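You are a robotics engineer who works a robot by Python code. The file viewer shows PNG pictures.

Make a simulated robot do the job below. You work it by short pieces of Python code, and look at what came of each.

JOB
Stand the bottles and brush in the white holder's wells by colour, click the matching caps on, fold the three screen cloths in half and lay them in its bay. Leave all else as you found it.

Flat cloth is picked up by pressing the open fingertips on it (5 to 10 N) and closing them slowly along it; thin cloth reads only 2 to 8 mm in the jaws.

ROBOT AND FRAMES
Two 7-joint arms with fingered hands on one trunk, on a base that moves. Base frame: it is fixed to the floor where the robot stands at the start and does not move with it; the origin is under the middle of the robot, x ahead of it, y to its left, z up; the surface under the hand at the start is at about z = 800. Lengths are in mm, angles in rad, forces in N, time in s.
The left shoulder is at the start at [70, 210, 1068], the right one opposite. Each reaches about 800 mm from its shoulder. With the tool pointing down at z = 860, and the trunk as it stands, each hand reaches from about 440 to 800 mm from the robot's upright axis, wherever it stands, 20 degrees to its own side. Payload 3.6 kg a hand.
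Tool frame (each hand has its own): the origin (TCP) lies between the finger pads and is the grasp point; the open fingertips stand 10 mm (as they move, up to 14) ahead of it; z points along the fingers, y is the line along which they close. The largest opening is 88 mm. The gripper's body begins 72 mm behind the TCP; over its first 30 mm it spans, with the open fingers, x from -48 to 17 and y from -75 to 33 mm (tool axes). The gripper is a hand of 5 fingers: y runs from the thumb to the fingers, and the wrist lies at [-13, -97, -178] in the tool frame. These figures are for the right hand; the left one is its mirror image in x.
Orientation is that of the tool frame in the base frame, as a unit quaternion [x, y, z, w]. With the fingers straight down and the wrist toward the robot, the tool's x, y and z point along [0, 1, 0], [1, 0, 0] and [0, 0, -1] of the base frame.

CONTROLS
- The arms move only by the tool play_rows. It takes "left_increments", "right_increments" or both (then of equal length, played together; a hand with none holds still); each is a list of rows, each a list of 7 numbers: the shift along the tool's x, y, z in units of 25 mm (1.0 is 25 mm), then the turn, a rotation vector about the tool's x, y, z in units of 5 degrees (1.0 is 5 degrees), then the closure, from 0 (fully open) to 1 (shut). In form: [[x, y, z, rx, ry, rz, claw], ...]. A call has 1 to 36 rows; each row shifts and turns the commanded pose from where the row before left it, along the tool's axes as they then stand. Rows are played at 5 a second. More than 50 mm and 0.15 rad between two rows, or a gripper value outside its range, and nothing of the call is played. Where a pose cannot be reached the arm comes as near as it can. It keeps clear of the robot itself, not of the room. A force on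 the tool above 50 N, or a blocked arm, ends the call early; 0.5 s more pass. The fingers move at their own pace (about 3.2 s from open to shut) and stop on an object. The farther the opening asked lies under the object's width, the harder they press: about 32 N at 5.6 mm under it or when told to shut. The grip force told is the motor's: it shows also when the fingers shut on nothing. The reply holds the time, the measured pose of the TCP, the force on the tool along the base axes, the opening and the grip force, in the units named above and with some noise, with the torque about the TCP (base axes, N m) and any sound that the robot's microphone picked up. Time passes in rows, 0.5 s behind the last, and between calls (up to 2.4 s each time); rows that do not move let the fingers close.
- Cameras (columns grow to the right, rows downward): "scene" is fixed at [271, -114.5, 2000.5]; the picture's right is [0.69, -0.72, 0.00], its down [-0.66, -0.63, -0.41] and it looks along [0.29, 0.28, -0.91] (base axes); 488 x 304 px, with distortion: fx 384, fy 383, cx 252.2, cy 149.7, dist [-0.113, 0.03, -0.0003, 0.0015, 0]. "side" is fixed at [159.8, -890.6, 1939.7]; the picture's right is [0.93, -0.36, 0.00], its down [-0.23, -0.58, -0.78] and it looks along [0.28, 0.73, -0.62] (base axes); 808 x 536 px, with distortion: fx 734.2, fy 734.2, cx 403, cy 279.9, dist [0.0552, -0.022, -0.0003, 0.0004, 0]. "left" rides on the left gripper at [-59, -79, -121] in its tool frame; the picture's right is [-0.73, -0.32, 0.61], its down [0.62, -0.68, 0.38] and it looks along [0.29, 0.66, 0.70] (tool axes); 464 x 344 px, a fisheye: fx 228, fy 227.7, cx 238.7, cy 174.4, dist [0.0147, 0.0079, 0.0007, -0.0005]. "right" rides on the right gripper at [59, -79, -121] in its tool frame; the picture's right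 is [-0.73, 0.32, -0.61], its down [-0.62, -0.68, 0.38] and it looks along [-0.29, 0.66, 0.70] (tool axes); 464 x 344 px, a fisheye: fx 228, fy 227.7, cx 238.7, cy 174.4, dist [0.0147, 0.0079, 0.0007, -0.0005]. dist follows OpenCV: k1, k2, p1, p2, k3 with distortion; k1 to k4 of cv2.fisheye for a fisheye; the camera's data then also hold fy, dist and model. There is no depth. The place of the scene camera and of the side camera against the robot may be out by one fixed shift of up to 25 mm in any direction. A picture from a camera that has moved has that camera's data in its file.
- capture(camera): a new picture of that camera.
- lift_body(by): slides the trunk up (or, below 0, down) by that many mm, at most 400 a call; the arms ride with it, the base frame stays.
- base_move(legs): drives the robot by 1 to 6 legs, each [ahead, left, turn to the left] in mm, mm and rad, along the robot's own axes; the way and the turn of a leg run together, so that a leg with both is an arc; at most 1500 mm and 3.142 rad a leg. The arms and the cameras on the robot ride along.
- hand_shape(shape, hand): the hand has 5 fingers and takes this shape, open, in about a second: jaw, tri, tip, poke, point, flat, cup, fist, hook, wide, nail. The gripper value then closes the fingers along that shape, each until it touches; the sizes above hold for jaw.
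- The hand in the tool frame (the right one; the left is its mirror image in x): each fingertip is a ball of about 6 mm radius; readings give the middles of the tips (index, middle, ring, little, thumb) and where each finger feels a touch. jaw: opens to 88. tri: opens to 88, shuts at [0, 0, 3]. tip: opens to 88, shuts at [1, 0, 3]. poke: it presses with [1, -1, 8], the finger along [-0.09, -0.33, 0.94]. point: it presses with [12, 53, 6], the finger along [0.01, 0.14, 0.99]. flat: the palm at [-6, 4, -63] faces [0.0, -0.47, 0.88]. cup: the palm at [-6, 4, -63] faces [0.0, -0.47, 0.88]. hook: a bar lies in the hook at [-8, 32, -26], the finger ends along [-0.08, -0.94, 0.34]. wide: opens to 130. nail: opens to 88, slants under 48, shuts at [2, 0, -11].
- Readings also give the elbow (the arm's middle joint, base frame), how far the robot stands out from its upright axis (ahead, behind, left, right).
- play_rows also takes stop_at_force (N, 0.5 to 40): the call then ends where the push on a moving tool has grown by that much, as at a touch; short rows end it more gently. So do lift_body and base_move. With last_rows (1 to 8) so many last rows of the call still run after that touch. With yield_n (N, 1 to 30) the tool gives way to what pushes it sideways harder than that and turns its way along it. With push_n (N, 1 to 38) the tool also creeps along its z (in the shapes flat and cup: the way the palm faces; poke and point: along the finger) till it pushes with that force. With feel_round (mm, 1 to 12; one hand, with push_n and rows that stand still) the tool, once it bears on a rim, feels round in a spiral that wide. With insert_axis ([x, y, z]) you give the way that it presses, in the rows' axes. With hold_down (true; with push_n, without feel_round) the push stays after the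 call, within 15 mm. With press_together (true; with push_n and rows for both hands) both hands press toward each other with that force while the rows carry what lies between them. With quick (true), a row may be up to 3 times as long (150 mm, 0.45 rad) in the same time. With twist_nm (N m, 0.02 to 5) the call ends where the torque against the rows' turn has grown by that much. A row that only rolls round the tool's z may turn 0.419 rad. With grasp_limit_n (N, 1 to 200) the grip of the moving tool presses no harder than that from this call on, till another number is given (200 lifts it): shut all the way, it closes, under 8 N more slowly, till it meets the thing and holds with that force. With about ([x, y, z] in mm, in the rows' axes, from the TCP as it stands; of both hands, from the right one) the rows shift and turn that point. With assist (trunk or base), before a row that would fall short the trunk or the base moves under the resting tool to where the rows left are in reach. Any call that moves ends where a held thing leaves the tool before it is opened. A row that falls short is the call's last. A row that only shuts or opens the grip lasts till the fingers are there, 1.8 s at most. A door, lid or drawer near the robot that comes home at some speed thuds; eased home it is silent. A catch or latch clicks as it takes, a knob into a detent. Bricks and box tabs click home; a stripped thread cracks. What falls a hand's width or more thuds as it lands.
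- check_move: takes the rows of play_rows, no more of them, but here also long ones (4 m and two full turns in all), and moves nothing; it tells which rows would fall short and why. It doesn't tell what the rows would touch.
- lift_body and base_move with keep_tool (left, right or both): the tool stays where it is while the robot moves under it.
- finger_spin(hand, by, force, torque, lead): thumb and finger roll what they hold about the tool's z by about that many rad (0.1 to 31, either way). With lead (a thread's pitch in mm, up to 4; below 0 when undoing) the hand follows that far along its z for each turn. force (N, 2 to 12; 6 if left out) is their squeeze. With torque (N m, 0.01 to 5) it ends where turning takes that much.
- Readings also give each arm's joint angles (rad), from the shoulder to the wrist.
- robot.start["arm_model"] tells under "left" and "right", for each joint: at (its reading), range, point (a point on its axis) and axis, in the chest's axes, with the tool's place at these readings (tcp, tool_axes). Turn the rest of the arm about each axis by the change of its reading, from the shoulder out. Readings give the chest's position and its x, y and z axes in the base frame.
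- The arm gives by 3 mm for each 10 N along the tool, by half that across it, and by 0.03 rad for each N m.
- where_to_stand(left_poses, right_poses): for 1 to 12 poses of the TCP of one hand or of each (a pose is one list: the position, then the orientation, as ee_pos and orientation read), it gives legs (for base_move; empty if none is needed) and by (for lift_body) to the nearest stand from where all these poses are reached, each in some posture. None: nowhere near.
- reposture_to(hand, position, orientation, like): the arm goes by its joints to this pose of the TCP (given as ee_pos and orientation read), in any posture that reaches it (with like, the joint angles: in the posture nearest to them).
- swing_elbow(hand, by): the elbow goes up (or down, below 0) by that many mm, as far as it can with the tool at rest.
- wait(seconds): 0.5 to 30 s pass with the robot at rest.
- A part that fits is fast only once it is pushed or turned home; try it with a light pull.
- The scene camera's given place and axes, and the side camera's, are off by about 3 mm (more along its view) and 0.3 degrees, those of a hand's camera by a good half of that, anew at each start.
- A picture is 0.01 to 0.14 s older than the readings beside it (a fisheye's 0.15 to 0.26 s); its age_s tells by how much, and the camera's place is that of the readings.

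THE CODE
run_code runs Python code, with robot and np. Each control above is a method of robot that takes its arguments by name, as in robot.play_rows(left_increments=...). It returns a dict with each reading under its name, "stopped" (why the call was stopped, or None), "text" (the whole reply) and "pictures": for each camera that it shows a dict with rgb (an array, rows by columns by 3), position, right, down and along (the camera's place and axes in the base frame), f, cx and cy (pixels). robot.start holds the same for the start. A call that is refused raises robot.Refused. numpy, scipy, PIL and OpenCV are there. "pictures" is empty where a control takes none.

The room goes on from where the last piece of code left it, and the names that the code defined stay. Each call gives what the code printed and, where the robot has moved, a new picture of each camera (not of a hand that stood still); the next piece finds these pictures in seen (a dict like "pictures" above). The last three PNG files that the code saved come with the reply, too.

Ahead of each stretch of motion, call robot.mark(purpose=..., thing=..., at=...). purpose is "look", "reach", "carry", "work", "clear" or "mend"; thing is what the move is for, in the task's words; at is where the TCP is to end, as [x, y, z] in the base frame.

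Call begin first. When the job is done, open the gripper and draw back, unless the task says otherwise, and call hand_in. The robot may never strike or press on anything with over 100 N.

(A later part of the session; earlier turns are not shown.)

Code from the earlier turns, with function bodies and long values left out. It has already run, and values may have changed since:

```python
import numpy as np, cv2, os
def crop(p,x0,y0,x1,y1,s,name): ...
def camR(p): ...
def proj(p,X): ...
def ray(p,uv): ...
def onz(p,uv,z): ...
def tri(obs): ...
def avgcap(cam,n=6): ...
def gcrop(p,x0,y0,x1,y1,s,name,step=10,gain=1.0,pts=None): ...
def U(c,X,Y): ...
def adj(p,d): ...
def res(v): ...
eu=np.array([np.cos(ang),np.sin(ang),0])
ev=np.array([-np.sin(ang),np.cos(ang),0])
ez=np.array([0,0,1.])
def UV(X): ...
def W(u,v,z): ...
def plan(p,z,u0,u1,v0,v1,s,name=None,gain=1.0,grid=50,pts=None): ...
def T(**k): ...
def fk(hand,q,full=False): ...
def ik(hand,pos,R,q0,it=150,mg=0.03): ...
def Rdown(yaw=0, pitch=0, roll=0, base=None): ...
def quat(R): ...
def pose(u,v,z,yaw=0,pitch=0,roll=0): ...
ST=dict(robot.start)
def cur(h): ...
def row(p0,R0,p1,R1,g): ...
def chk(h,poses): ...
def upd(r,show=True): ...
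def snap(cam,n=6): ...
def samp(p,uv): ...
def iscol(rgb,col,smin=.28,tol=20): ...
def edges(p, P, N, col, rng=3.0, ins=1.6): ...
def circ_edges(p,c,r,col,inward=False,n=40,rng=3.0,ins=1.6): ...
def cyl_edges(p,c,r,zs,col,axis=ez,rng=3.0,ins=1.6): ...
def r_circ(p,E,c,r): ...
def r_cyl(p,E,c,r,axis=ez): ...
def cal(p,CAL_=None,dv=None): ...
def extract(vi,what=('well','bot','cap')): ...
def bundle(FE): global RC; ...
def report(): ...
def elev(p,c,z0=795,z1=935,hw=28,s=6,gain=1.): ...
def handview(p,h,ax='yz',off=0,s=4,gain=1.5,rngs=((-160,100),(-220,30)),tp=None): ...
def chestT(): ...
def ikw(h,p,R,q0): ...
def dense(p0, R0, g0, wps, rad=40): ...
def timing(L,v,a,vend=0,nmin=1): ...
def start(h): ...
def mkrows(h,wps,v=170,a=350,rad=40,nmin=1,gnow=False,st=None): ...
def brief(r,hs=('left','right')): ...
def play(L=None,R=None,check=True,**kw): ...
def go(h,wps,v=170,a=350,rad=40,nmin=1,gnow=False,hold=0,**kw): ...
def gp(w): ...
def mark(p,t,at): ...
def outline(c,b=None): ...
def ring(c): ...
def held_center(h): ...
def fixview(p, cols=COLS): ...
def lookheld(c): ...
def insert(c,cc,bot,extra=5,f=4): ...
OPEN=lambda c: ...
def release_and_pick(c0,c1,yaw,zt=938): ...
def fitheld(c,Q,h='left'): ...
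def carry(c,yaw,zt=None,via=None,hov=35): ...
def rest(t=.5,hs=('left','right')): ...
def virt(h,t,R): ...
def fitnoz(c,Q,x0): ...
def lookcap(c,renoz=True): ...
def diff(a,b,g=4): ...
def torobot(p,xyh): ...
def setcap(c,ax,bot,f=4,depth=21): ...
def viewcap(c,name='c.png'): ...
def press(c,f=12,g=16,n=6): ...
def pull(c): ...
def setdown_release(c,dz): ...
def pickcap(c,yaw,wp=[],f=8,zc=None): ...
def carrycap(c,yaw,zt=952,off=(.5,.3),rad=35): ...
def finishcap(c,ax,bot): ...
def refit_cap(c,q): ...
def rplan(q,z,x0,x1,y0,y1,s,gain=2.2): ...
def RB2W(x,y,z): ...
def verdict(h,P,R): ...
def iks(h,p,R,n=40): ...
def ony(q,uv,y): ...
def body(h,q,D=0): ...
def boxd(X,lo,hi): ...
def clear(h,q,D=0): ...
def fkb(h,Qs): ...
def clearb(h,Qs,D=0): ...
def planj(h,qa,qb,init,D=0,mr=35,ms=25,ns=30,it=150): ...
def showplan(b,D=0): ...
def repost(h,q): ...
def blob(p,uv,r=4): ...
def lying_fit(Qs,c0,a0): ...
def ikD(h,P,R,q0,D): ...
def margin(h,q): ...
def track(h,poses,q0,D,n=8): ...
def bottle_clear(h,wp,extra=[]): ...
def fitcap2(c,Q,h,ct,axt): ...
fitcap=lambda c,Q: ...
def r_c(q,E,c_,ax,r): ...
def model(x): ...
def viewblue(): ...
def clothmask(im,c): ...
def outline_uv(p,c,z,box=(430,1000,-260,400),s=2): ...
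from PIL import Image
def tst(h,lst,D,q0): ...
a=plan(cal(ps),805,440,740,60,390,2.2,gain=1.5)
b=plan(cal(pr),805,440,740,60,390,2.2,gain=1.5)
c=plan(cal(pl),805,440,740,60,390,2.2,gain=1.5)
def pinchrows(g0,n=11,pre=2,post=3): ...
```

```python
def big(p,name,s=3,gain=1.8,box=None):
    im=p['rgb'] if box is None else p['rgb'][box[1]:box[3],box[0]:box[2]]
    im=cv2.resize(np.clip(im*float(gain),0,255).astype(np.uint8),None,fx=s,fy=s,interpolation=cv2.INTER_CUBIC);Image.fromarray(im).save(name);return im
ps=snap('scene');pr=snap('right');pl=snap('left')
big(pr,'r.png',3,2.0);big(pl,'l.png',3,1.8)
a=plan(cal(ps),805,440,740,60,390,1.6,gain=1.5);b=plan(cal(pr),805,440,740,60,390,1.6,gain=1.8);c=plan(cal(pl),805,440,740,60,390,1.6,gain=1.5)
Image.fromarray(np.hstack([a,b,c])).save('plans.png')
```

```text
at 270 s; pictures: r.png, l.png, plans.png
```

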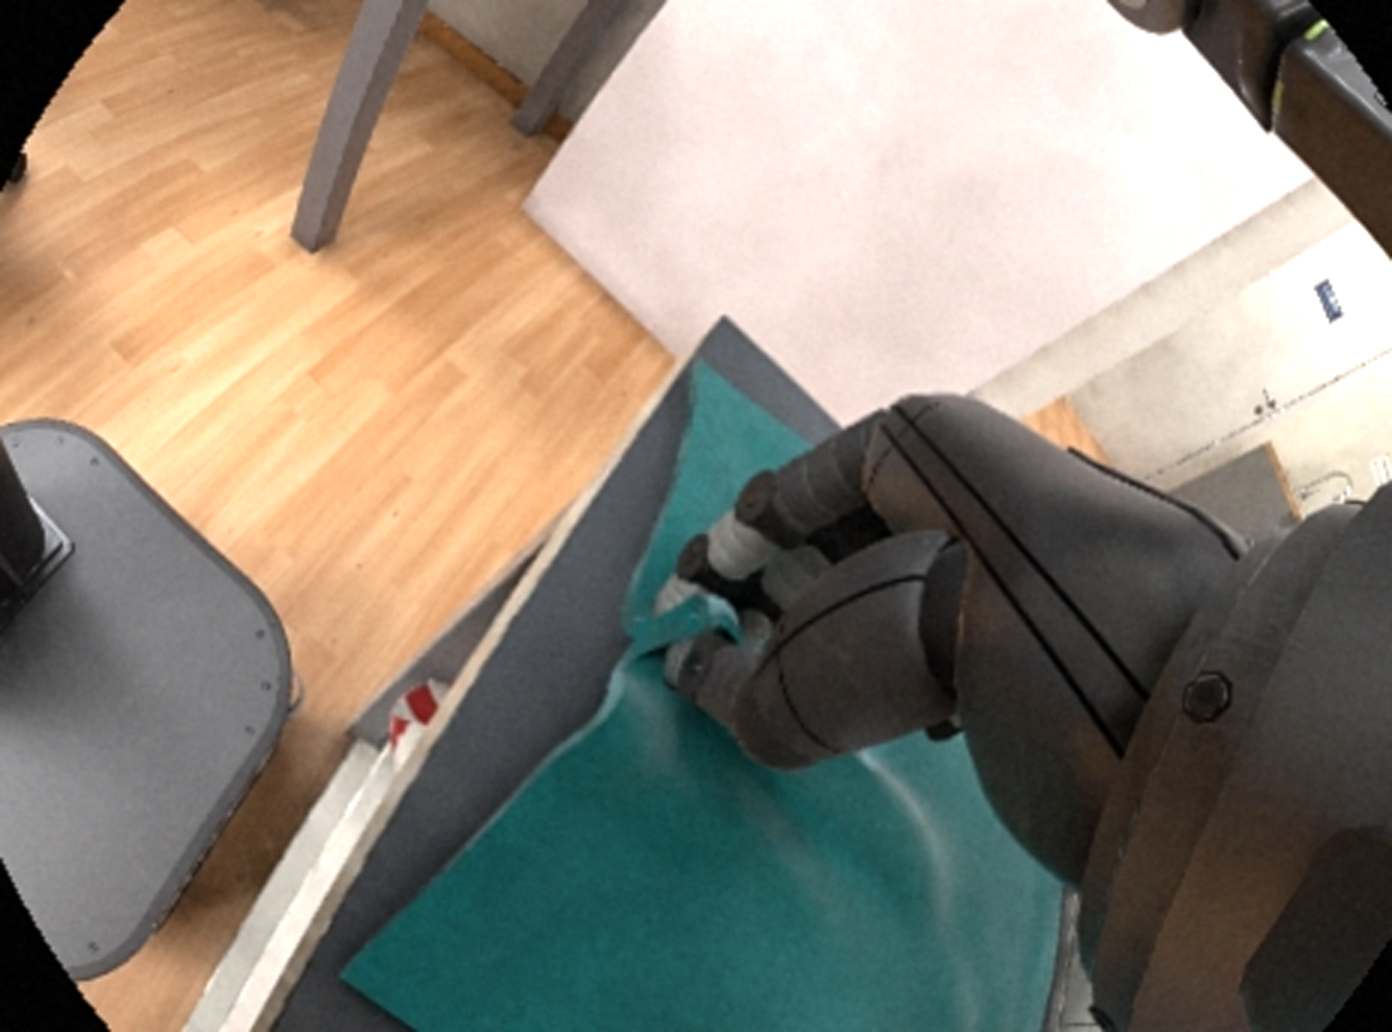

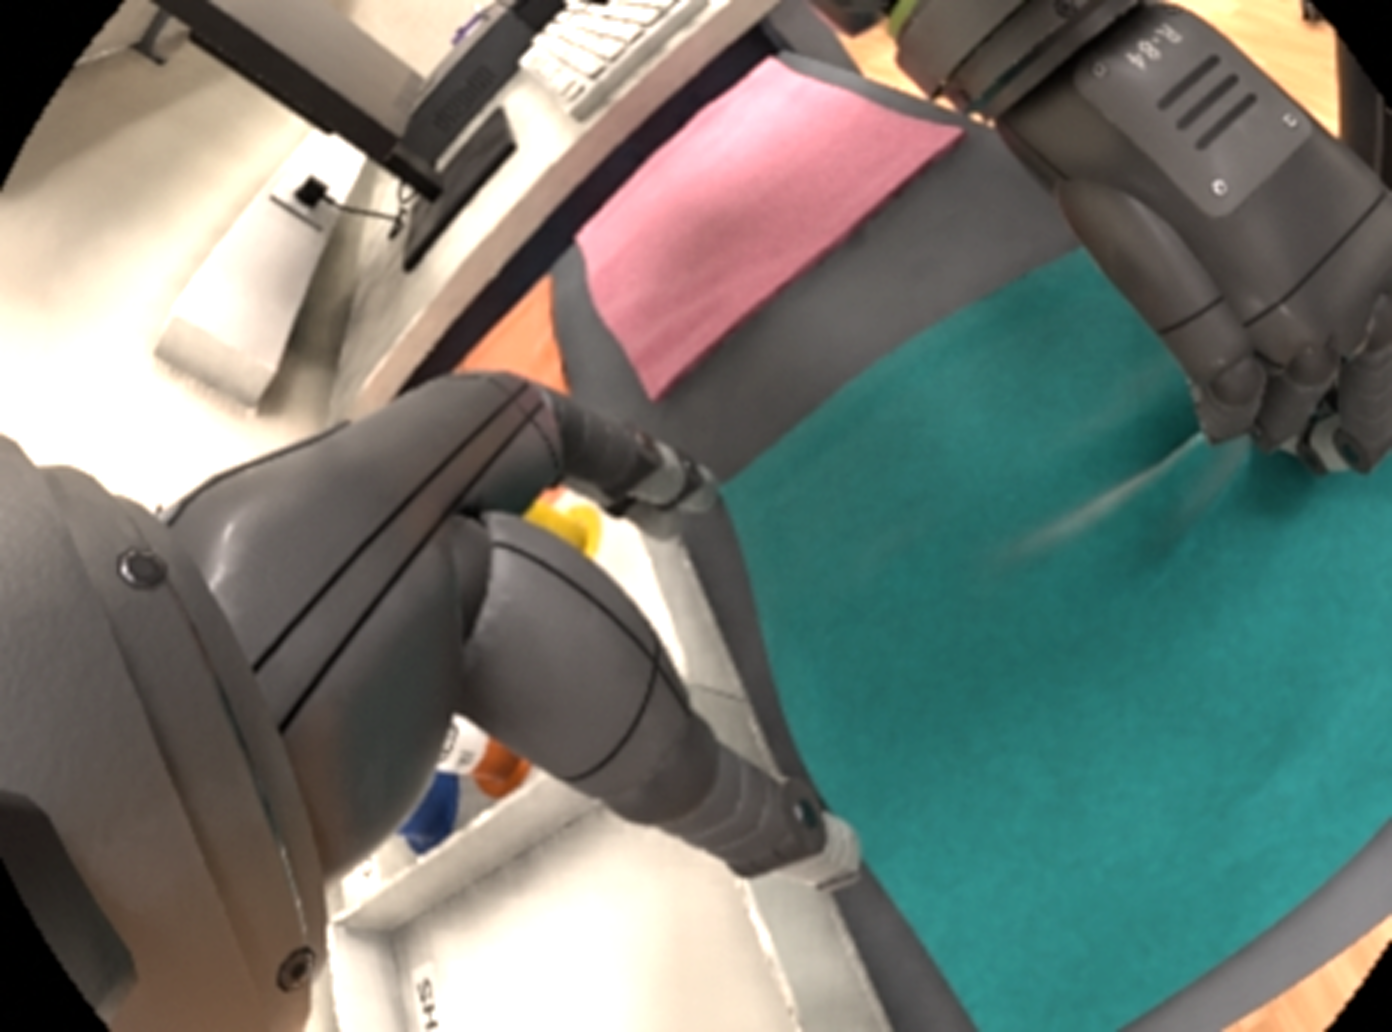

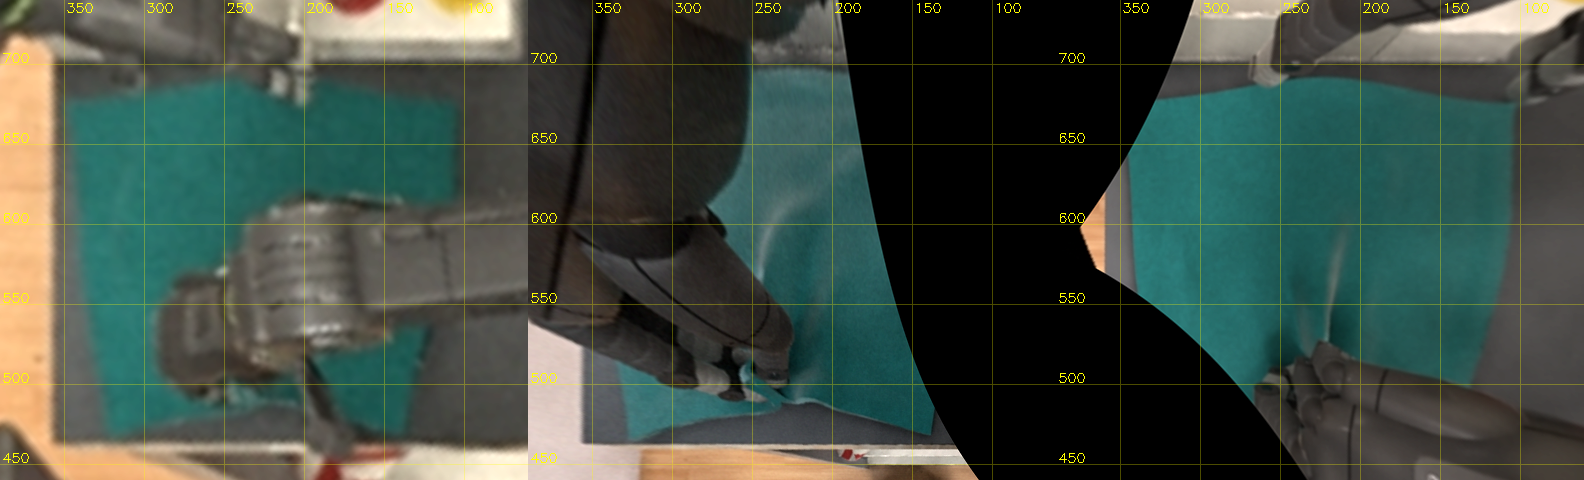

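```python
def both(wl,wr,v=150,a=300,rad=40,nmin=1,hold=0,gnow=False,dry=False,**kw):
    n=max(len(mkrows('left',wl,v,a,rad)),len(mkrows('right',wr,v,a,rad)),nmin)
    Lr=mkrows('left',wl,v,a,rad,n,gnow);Rr=mkrows('right',wr,v,a,rad,n,gnow)
    Lr+=[[0]*6+[Lr[-1][6]]]*hold
    if dry: print(n,robot.check_move(left_increments=Lr,right_increments=Rr+[[0]*6+[Rr[-1][6]]]*hold)['text'][:600]);return
    return play(L=Lr,R=Rr,**kw)
mark('reach','teal screen cloth',W(651,225,826))
both([(W(651,225,860),Rdown(-90),gp(66),15),(W(651,225,826),Rdown(-90),gp(56))],[(W(497,233,817),Rdown(90),1,5),(W(480,233,817),Rdown(90),1)],v=70,a=150,hold=1)
ps=snap('scene');pr=snap('right');pl=snap('left')
big(pl,'l.png',3,1.8)
a=plan(cal(ps),805,440,740,60,390,1.6,gain=1.5);b=plan(cal(pr),805,440,740,60,390,1.6,gain=1.8);c=plan(cal(pl),805,440,740,60,390,1.6,gain=1.5)
Image.fromarray(np.hstack([a,b,c])).save('plans.png')
```

```text
left uvz [651.1 225.4 826.1] yaw -90.1 tilt 0.0 F [-2.  -2.4 -4.2] T [-0.05, -0.21, 0.09] gap 56.6 ff 0.1 q [0.98, 0.82, -1.23, 1.81, 1.59, -1.06, -0.76]
right uvz [482.  232.3 814.2] yaw 89.8 tilt 0.4 F [ 0.6 -0.2  0. ] T [0.15, -0.03, -0.05] gap 4.8 ff 31.8 q [1.07, 0.31, -1.64, 2.1, 0.89, -1.0, 0.26]
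   > left joints allow a turn about the tool's z of: [2.269, -1.396]
   > right joints allow a turn about the tool's z of: [0.698, -1.92]
at 272 s; pictures: scene, right, left, side, l.png, plans.png
```

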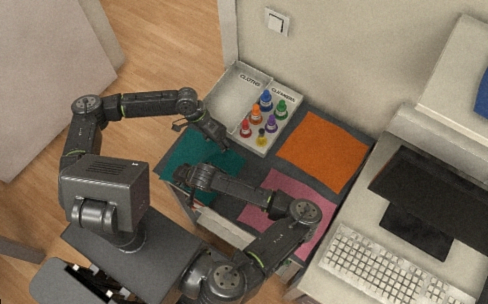

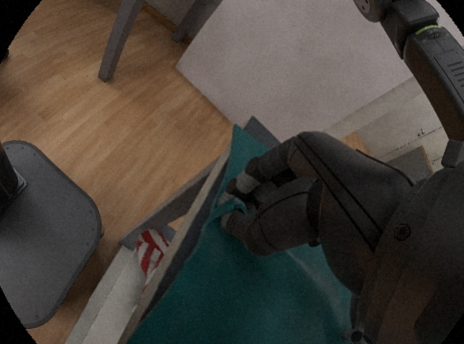

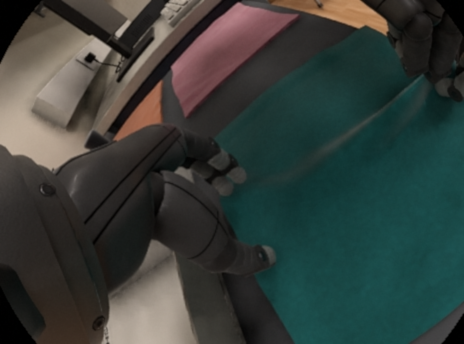

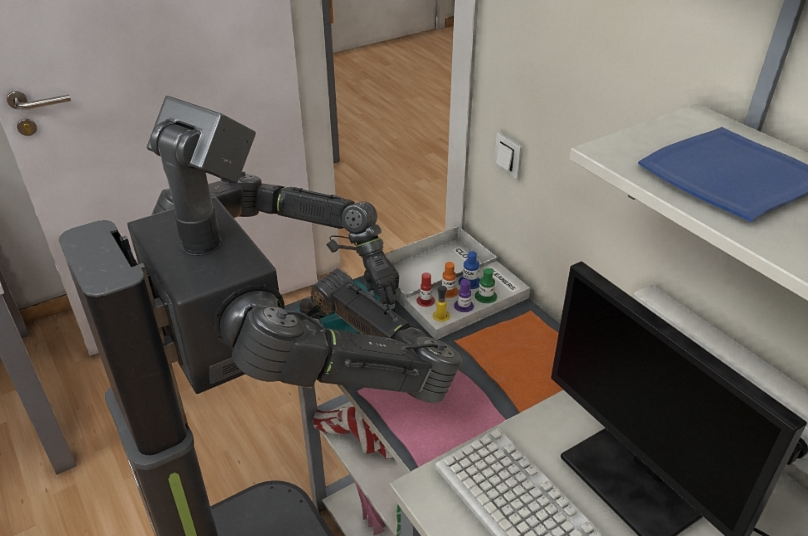

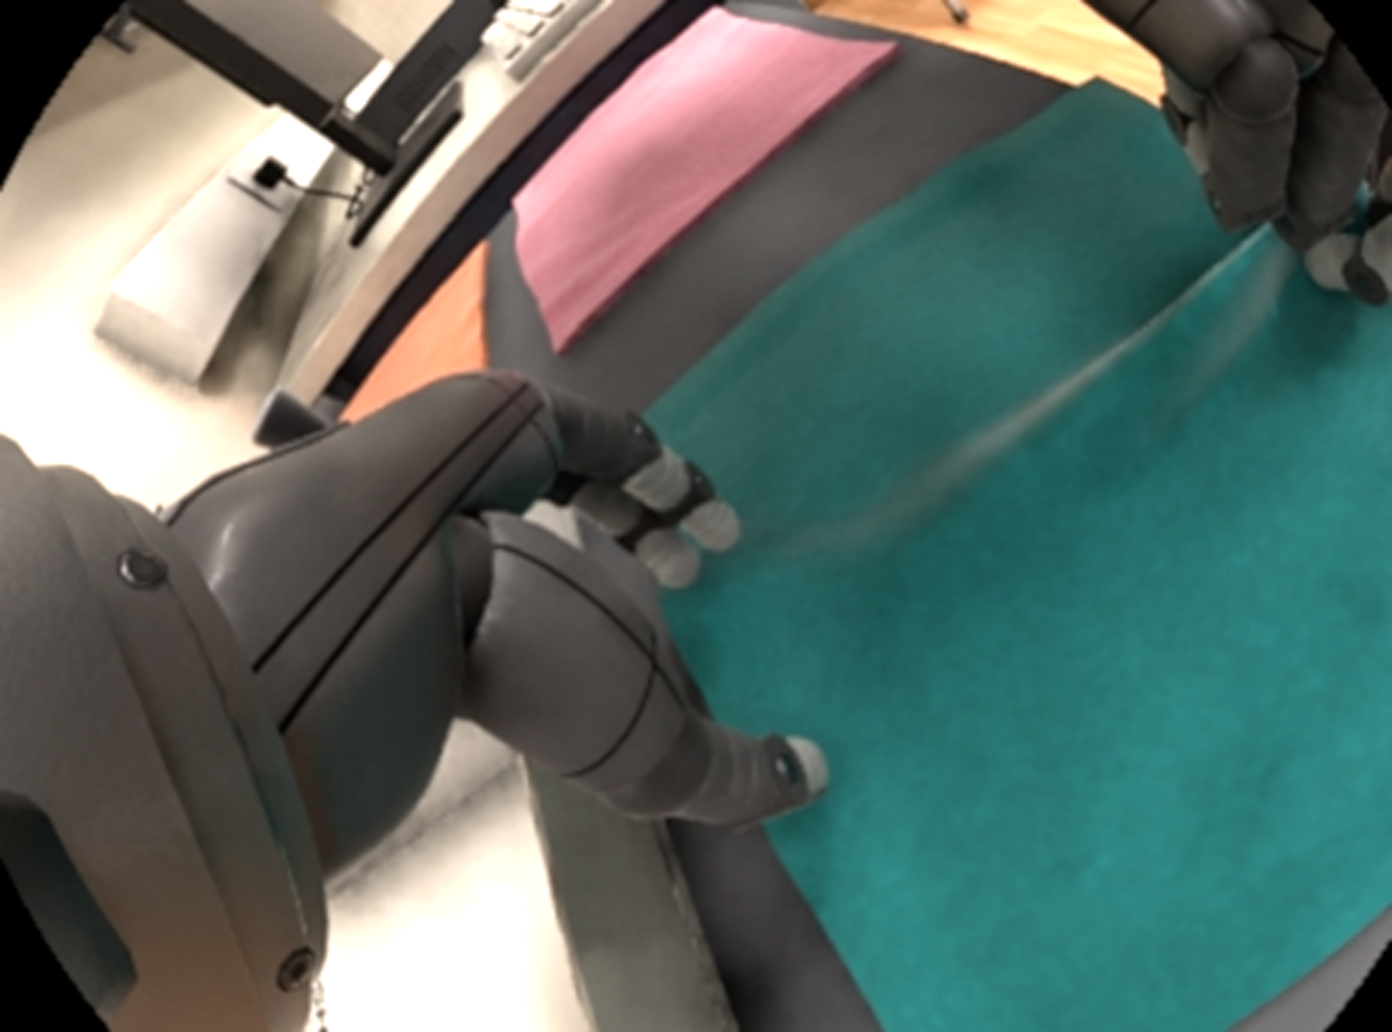

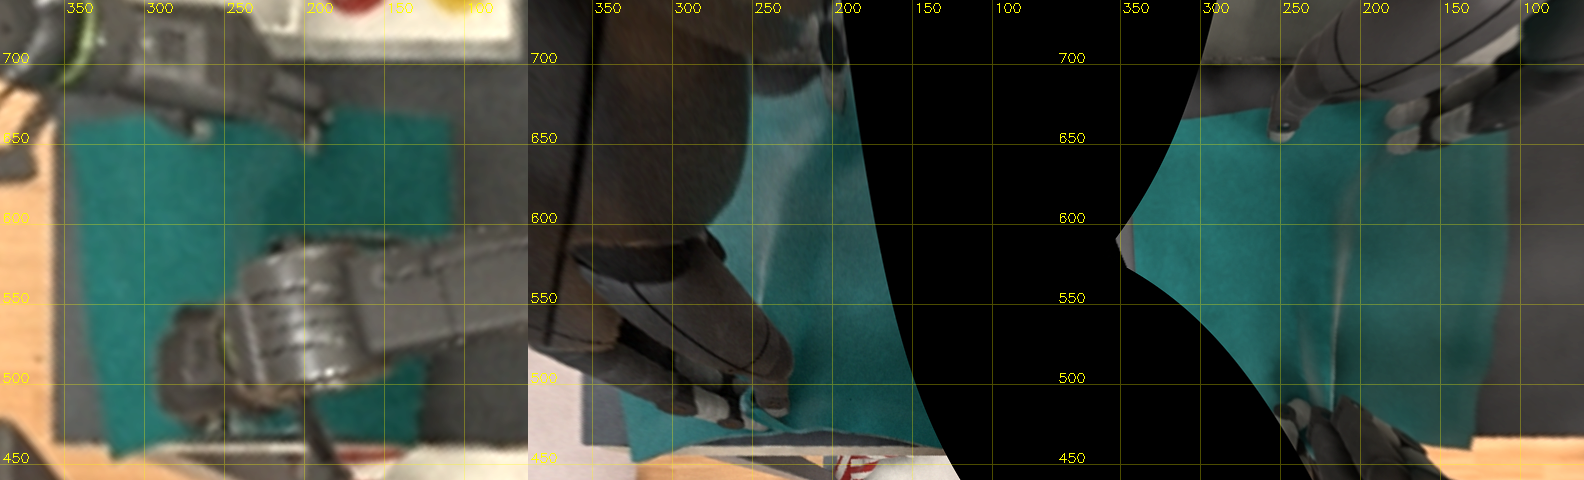

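```python
mark('reach','teal screen cloth',W(653,227,812))
go('left',[(W(653,227,819),Rdown(-90),gp(56),4),(W(653,227,805),Rdown(-90),gp(56))],v=40,a=150,stop_at_force=4,grasp_limit_n=200)
mark('work','teal screen cloth',W(653,227,812))
r=play(L=pinchrows(gp(56)),push_n=7,check=False)
print(ST['left_fingertips'])
```

```text
STOPPED: stopped in row 5 (left hand): the force on the tool changed by as much as was asked; the commanded pose now lies on the row's line, as far along as the tool got
left uvz [653.  226.7 812.4] yaw -90.2 tilt 0.1 F [ 0.2 -0.1  1.6] T [0.0, 0.02, -0.03] gap 56.6 ff 0.1 q [0.96, 0.81, -1.23, 1.78, 1.59, -1.04, -0.79]
   > left joints allow a turn about the tool's z of: [2.269, -1.396]
   > stopped in row 5 (left hand): the force on the tool changed by as much as was asked; the commanded pose now lies on the row's line, as far along as the tool got
left uvz [653.1 226.3 810.4] yaw -90.2 tilt 0.1 F [-0.8  1.2  8.1] T [-0.0, 0.14, -0.13] gap 7.6 ff 31.6 q [0.95, 0.81, -1.23, 1.77, 1.59, -1.04, -0.8]
   > left_mean force: [0.68, -0.78, 6.43]
   > right_mean force: [0.3, 0.36, 0.45]
   > left joints allow a turn about the tool's z of: [2.269, -1.396]
[[-7.0, 10.3, 2.2], [8.0, 7.4, 1.1], [21.4, -3.9, -54.8], [30.7, -4.1, -59.0], [-4.4, -1.4, -0.6]]
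at 281 s; pictures: scene, left, side
```

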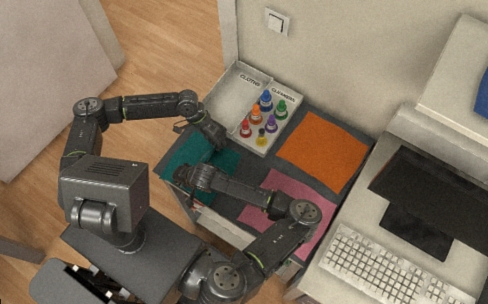

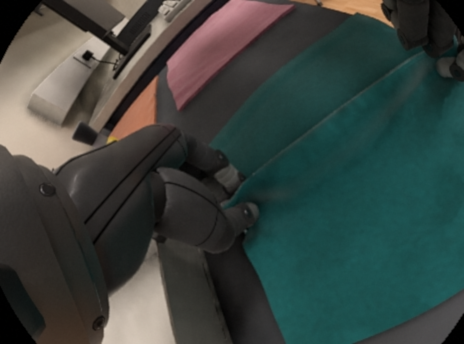

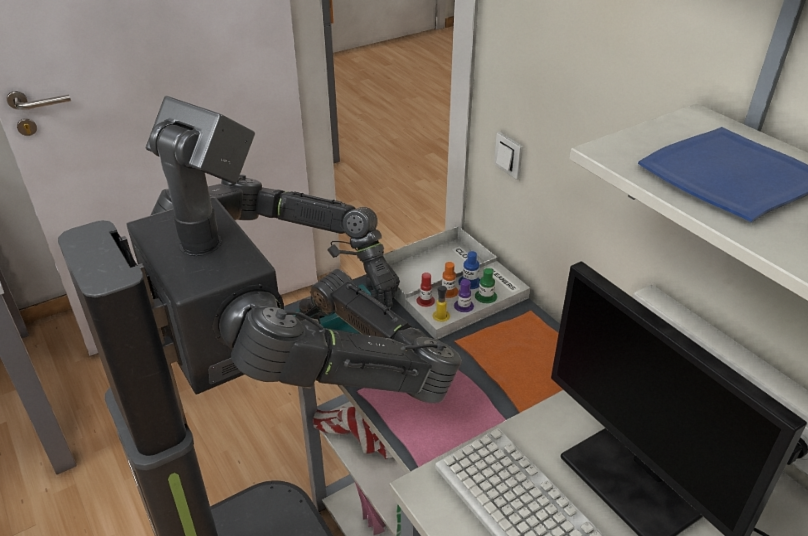

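```python
mark('work','teal screen cloth',W(653,228,962))
both([(W(653,228,964),Rdown(-90),1)],[(W(482,229,962),Rdown(90),1)],v=110,a=200,hold=2)
ps=snap('scene');pr=snap('right');pl=snap('left');pd=snap('side')
big(pl,'l.png',2.5,1.8);big(pr,'r.png',2.5,2.0);big(pd,'d.png',5,1.8,(270,170,510,380));
```

```text
left uvz [653.2 228.3 960.4] yaw -89.6 tilt 0.0 F [ 0.1 -0.1 -0.5] T [-0.02, 0.01, -0.04] gap 5.7 ff 31.9 q [1.28, 0.87, -1.2, 1.9, 1.79, -1.23, -0.6]
right uvz [482.5 229.4 961.8] yaw 89.8 tilt 0.2 F [-0.3  0.8 -1.7] T [0.03, -0.01, -0.01] gap 4.6 ff 31.9 q [1.4, 0.29, -1.42, 2.23, 1.27, -1.14, 0.38]
   > left_mean force: [0.2, 0.14, -0.98]
   > right_mean force: [-0.56, 0.42, -1.3]
   > left joints allow a turn about the tool's z of: [1.222, -3.316]
   > right joints allow a turn about the tool's z of: [1.745, -1.92]
at 284 s; pictures: scene, right, left, side, l.png, r.png, d.png
```

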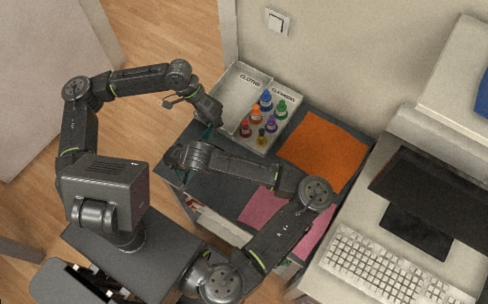

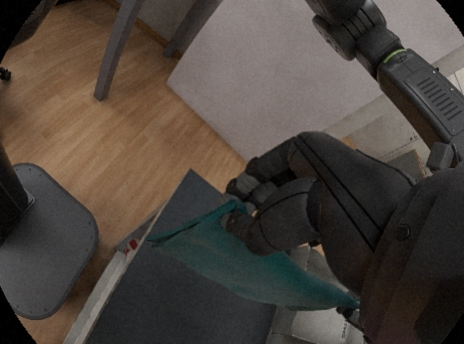

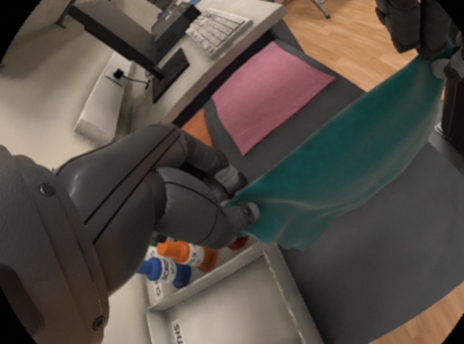

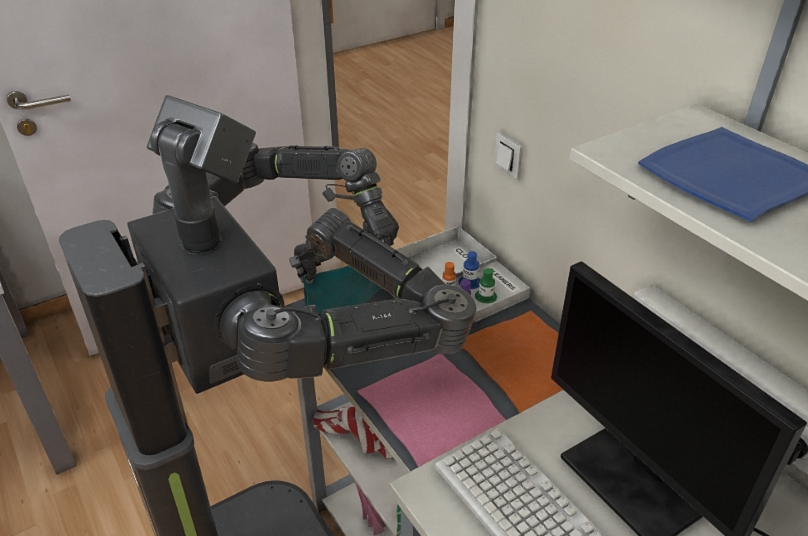

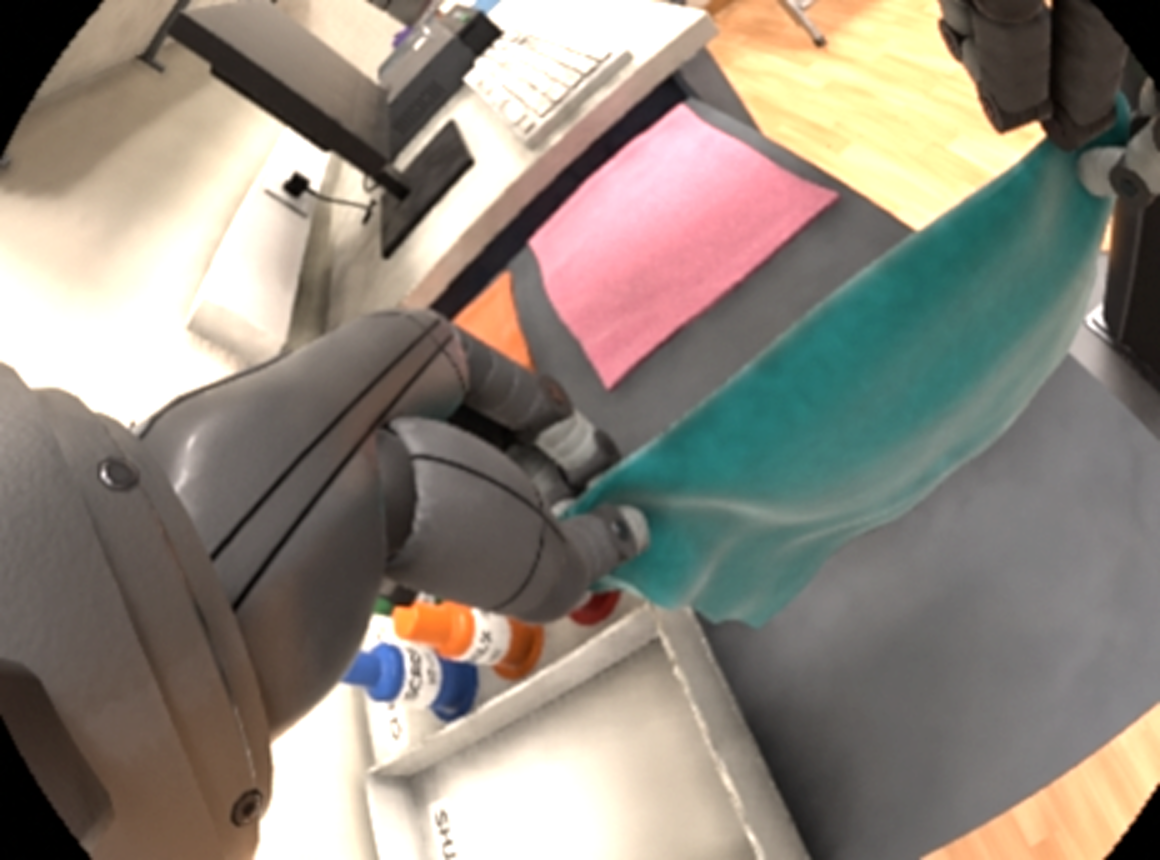

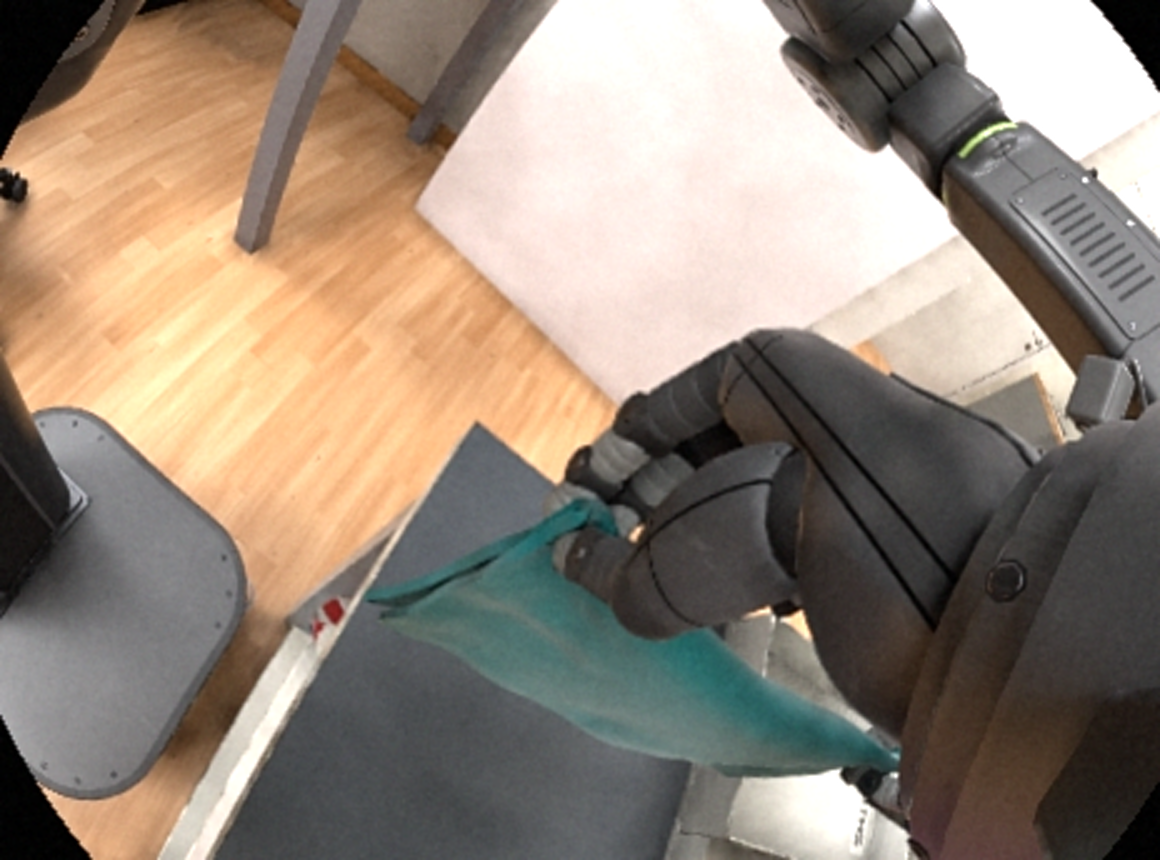

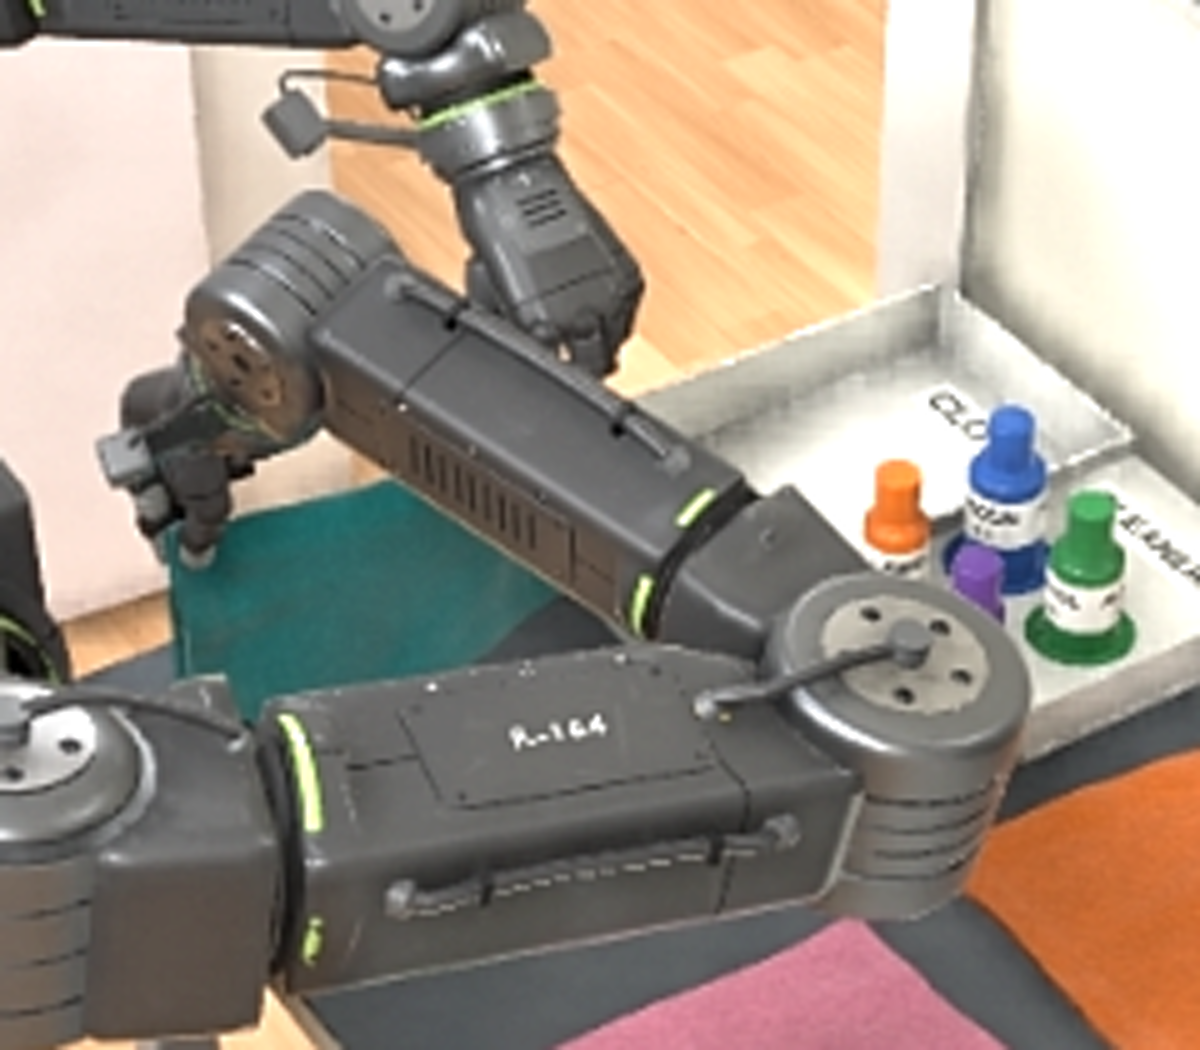

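```python
def vplan(p,v,u0,u1,z0,z1,s,gain=1.5,grid=50):
    us=np.arange(u0,u1,1/s);zs=np.arange(z1,z0,-1/s);Zg,Ug=np.meshgrid(zs,us,indexing='ij')
    X=Ug[...,None]*eu+v*ev+Zg[...,None]*ez
    uv=proj(p,X.reshape(-1,3)).reshape(len(zs),len(us),2).astype(np.float32)
    im=np.clip(cv2.remap(p['rgb'],uv[...,0],uv[...,1],cv2.INTER_CUBIC)*float(gain),0,255).astype(np.uint8);ov=im.copy()
    for u in range(int(np.ceil(u0/grid))*grid,int(u1),grid):
        x=int((u-u0)*s);cv2.line(ov,(x,0),(x,im.shape[0]),(255,255,0),1);[cv2.putText(k,str(u),(x+2,12),0,.45,(255,255,0),1) for k in(im,ov)]
    for z in range(int(np.ceil(z0/grid))*grid,int(z1),grid):
        y=int((z1-z)*s);cv2.line(ov,(0,y),(im.shape[1],y),(255,255,0),1);[cv2.putText(k,str(z),(2,y-2),0,.45,(255,255,0),1) for k in(im,ov)]
    return cv2.addWeighted(im,.7,ov,.3,0)
Image.fromarray(np.vstack([np.hstack([vplan(cal(pl),229,430,720,810,1010,2.4),vplan(cal(pr),229,430,720,810,1010,2.4,2)]),np.hstack([vplan(cal(pd),229,430,720,810,1010,2.4),vplan(cal(ps),229,430,720,810,1010,2.4)])])).save('v.png')
big(ps,'s.png',8,1.8,(140,60,300,200));
```

```text
at 284 s; pictures: v.png, s.png
```

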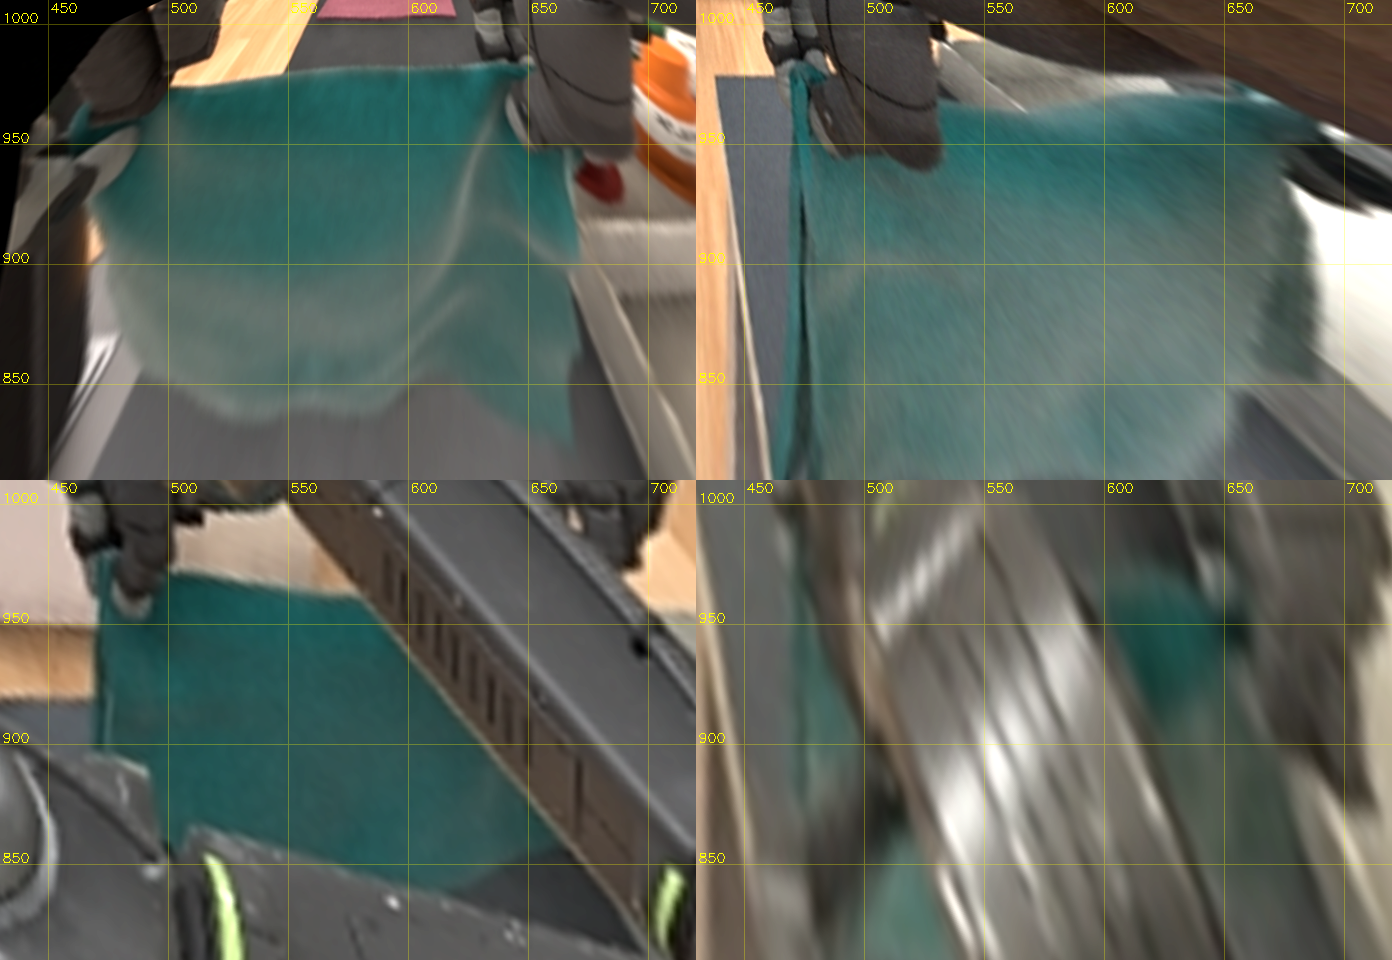

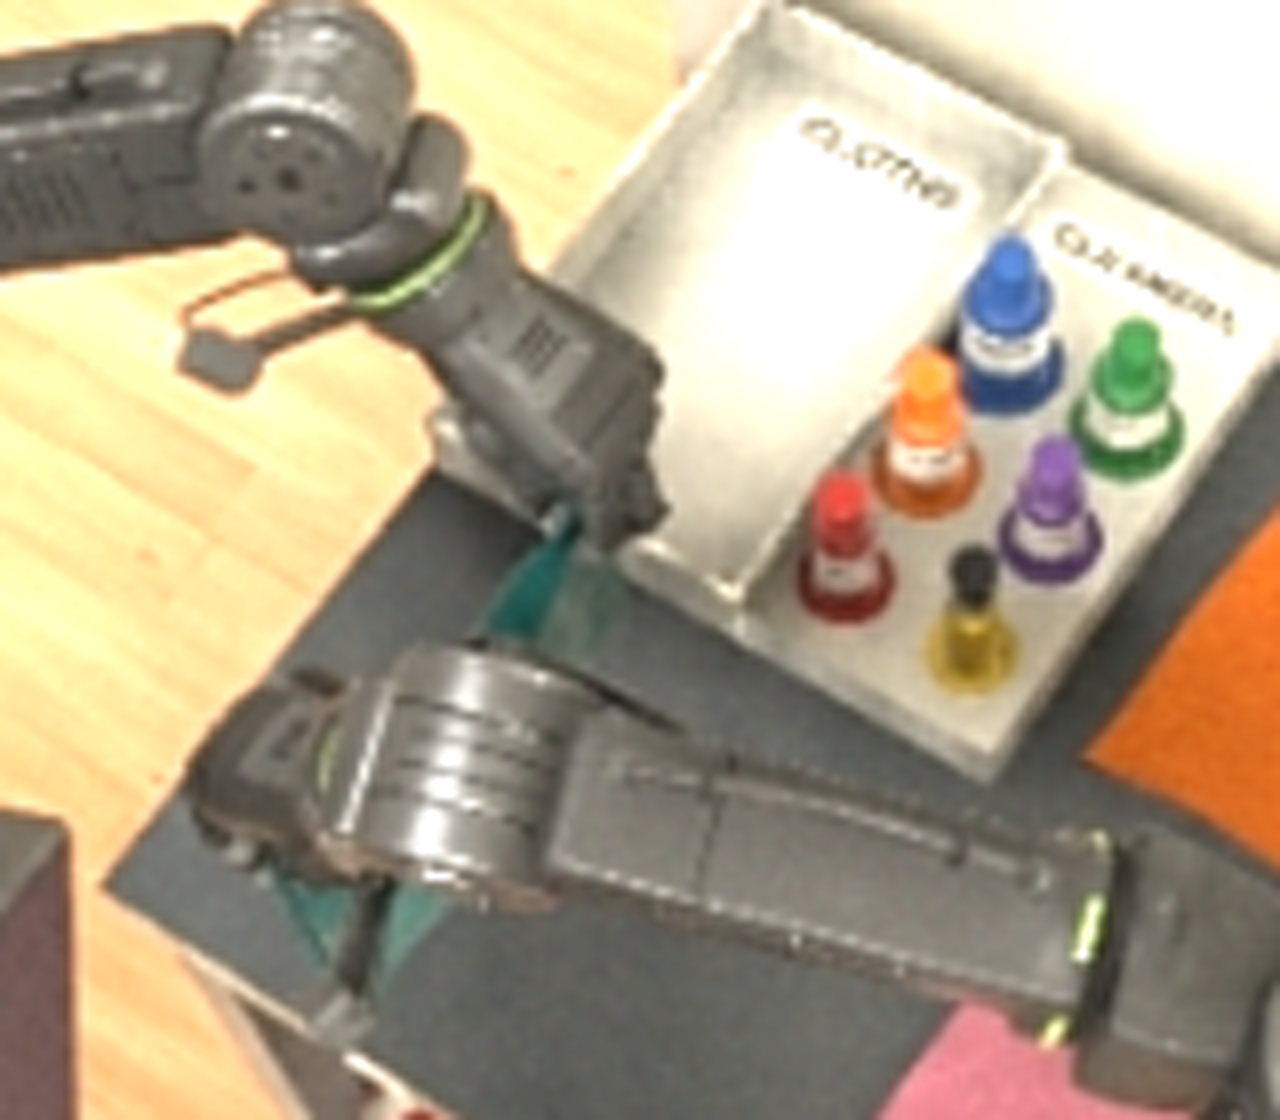

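```python
def laypath(uR,sp,v0,zend,rollL=20,yawL=-85,pitchL=0,pitchR=0,zc=978,hang=108,dv=100):
    z0=zend-20+hang   # TCP height where the edges touch
    P=[(v0,zc,0,45),(v0,z0+14,0,10),(v0+10,z0-6,.1,15),(v0+.43*dv,zend+.68*(z0-zend),.4,25),(v0+.78*dv,zend+.34*(z0-zend),.8,25),(v0+dv,zend,1,25)]
    wl=[];wr=[]
    for i,(v,z,f,r) in enumerate(P):
        k=.6 if i==0 else .7+.3*f
        wl.append((W(uR+sp,v,z),Rdown(-90+(yawL+90)*k,pitchL*f,rollL*k),1,r));wr.append((W(uR,v,z),Rdown(90,pitchR*f),1,r))
    return wl,wr
print(ST['chest position'])
for kw in [dict(rollL=20),dict(rollL=25),dict(rollL=25,pitchL=10,pitchR=-8),dict(rollL=20,yawL=-75),dict(rollL=28,pitchL=15,pitchR=-10)]:
    wl,wr=laypath(738,170,212,830,**kw);wl=[(W(680,228,978),Rdown(-90),1,30)]+wl;wr=[(W(509,228,978),Rdown(90),1,30)]+wr
    print(kw);both(wl,wr,v=120,a=250,dry=True)
```

```text
[170.8, 161.8, 1138.5]
{'rollL': 20}
22 left hand would fall short: row 13 (row 13: the arm is stretched; short by 21.0 mm and 0.017 rad; another posture of the arm reaches the last pose; with assist the robot looks for a place from which the rows are in reach)
left fingertips at the last pose, as now bent (base frame): [[826.0, 473.0, 825.0], [838.0, 481.0, 831.0], [828.0, 490.0, 889.0], [836.0, 492.0, 896.0], [824.0, 485.0, 830.0]]
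right fingertips at the last pose, as now bent (base frame): [[652.0, 459.0, 828.0], [667.0, 462.0, 829.0], [683.0, 452.0, 886.0], [693.0, 453.0, 891.0], [662.0, 450.0, 831.0]]
{'rollL': 25}
22 every row is in reach
left fingertips at the last pose, as now bent (base frame): [[827.0, 474.0, 825.0], [838.0, 481.0, 832.0], [823.0, 488.0, 889.0], [830.0, 490.0, 897.0], [824.0, 485.0, 830.0]]
right fingertips at the last pose, as now bent (base frame): [[652.0, 459.0, 828.0], [667.0, 462.0, 829.0], [683.0, 452.0, 886.0], [693.0, 453.0, 891.0], [662.0, 450.0, 831.0]]
{'rollL': 25, 'pitchL': 10, 'pitchR': -8}
22 every row is in reach
left fingertips at the last pose, as now bent (base frame): [[827.0, 473.0, 827.0], [838.0, 482.0, 833.0], [820.0, 498.0, 888.0], [827.0, 501.0, 896.0], [824.0, 485.0, 830.0]]
right fingertips at the last pose, as now bent (base frame): [[652.0, 459.0, 827.0], [667.0, 462.0, 828.0], [681.0, 460.0, 886.0], [691.0, 461.0, 891.0], [662.0, 450.0, 831.0]]
{'rollL': 20, 'yawL': -75}
22 every row is in reach
left fingertips at the last pose, as now bent (base frame): [[828.0, 473.0, 825.0], [839.0, 483.0, 831.0], [827.0, 490.0, 889.0], [835.0, 493.0, 896.0], [824.0, 485.0, 830.0]]
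right fingertips at the last pose, as now bent (base frame): [[652.0, 459.0, 828.0], [667.0, 462.0, 829.0], [683.0, 452.0, 886.0], [693.0, 453.0, 891.0], [662.0, 450.0, 831.0]]
{'rollL': 28, 'pitchL': 15, 'pitchR': -10}
22 every row is in reach
left fingertips at the last pose, as now bent (base frame): [[828.0, 472.0, 827.0], [838.0, 482.0, 834.0], [816.0, 501.0, 886.0], [822.0, 505.0, 894.0], [825.0, 485.0, 829.0]]
right fingertips at the last pose, as now bent (base frame): [[652.0, 458.0, 827.0], [667.0, 462.0, 828.0], [681.0, 462.0, 886.0], [691.0, 463.0, 891.0], [662.0, 450.0, 831.0]]
at 284 s; pictures: scene, side
```

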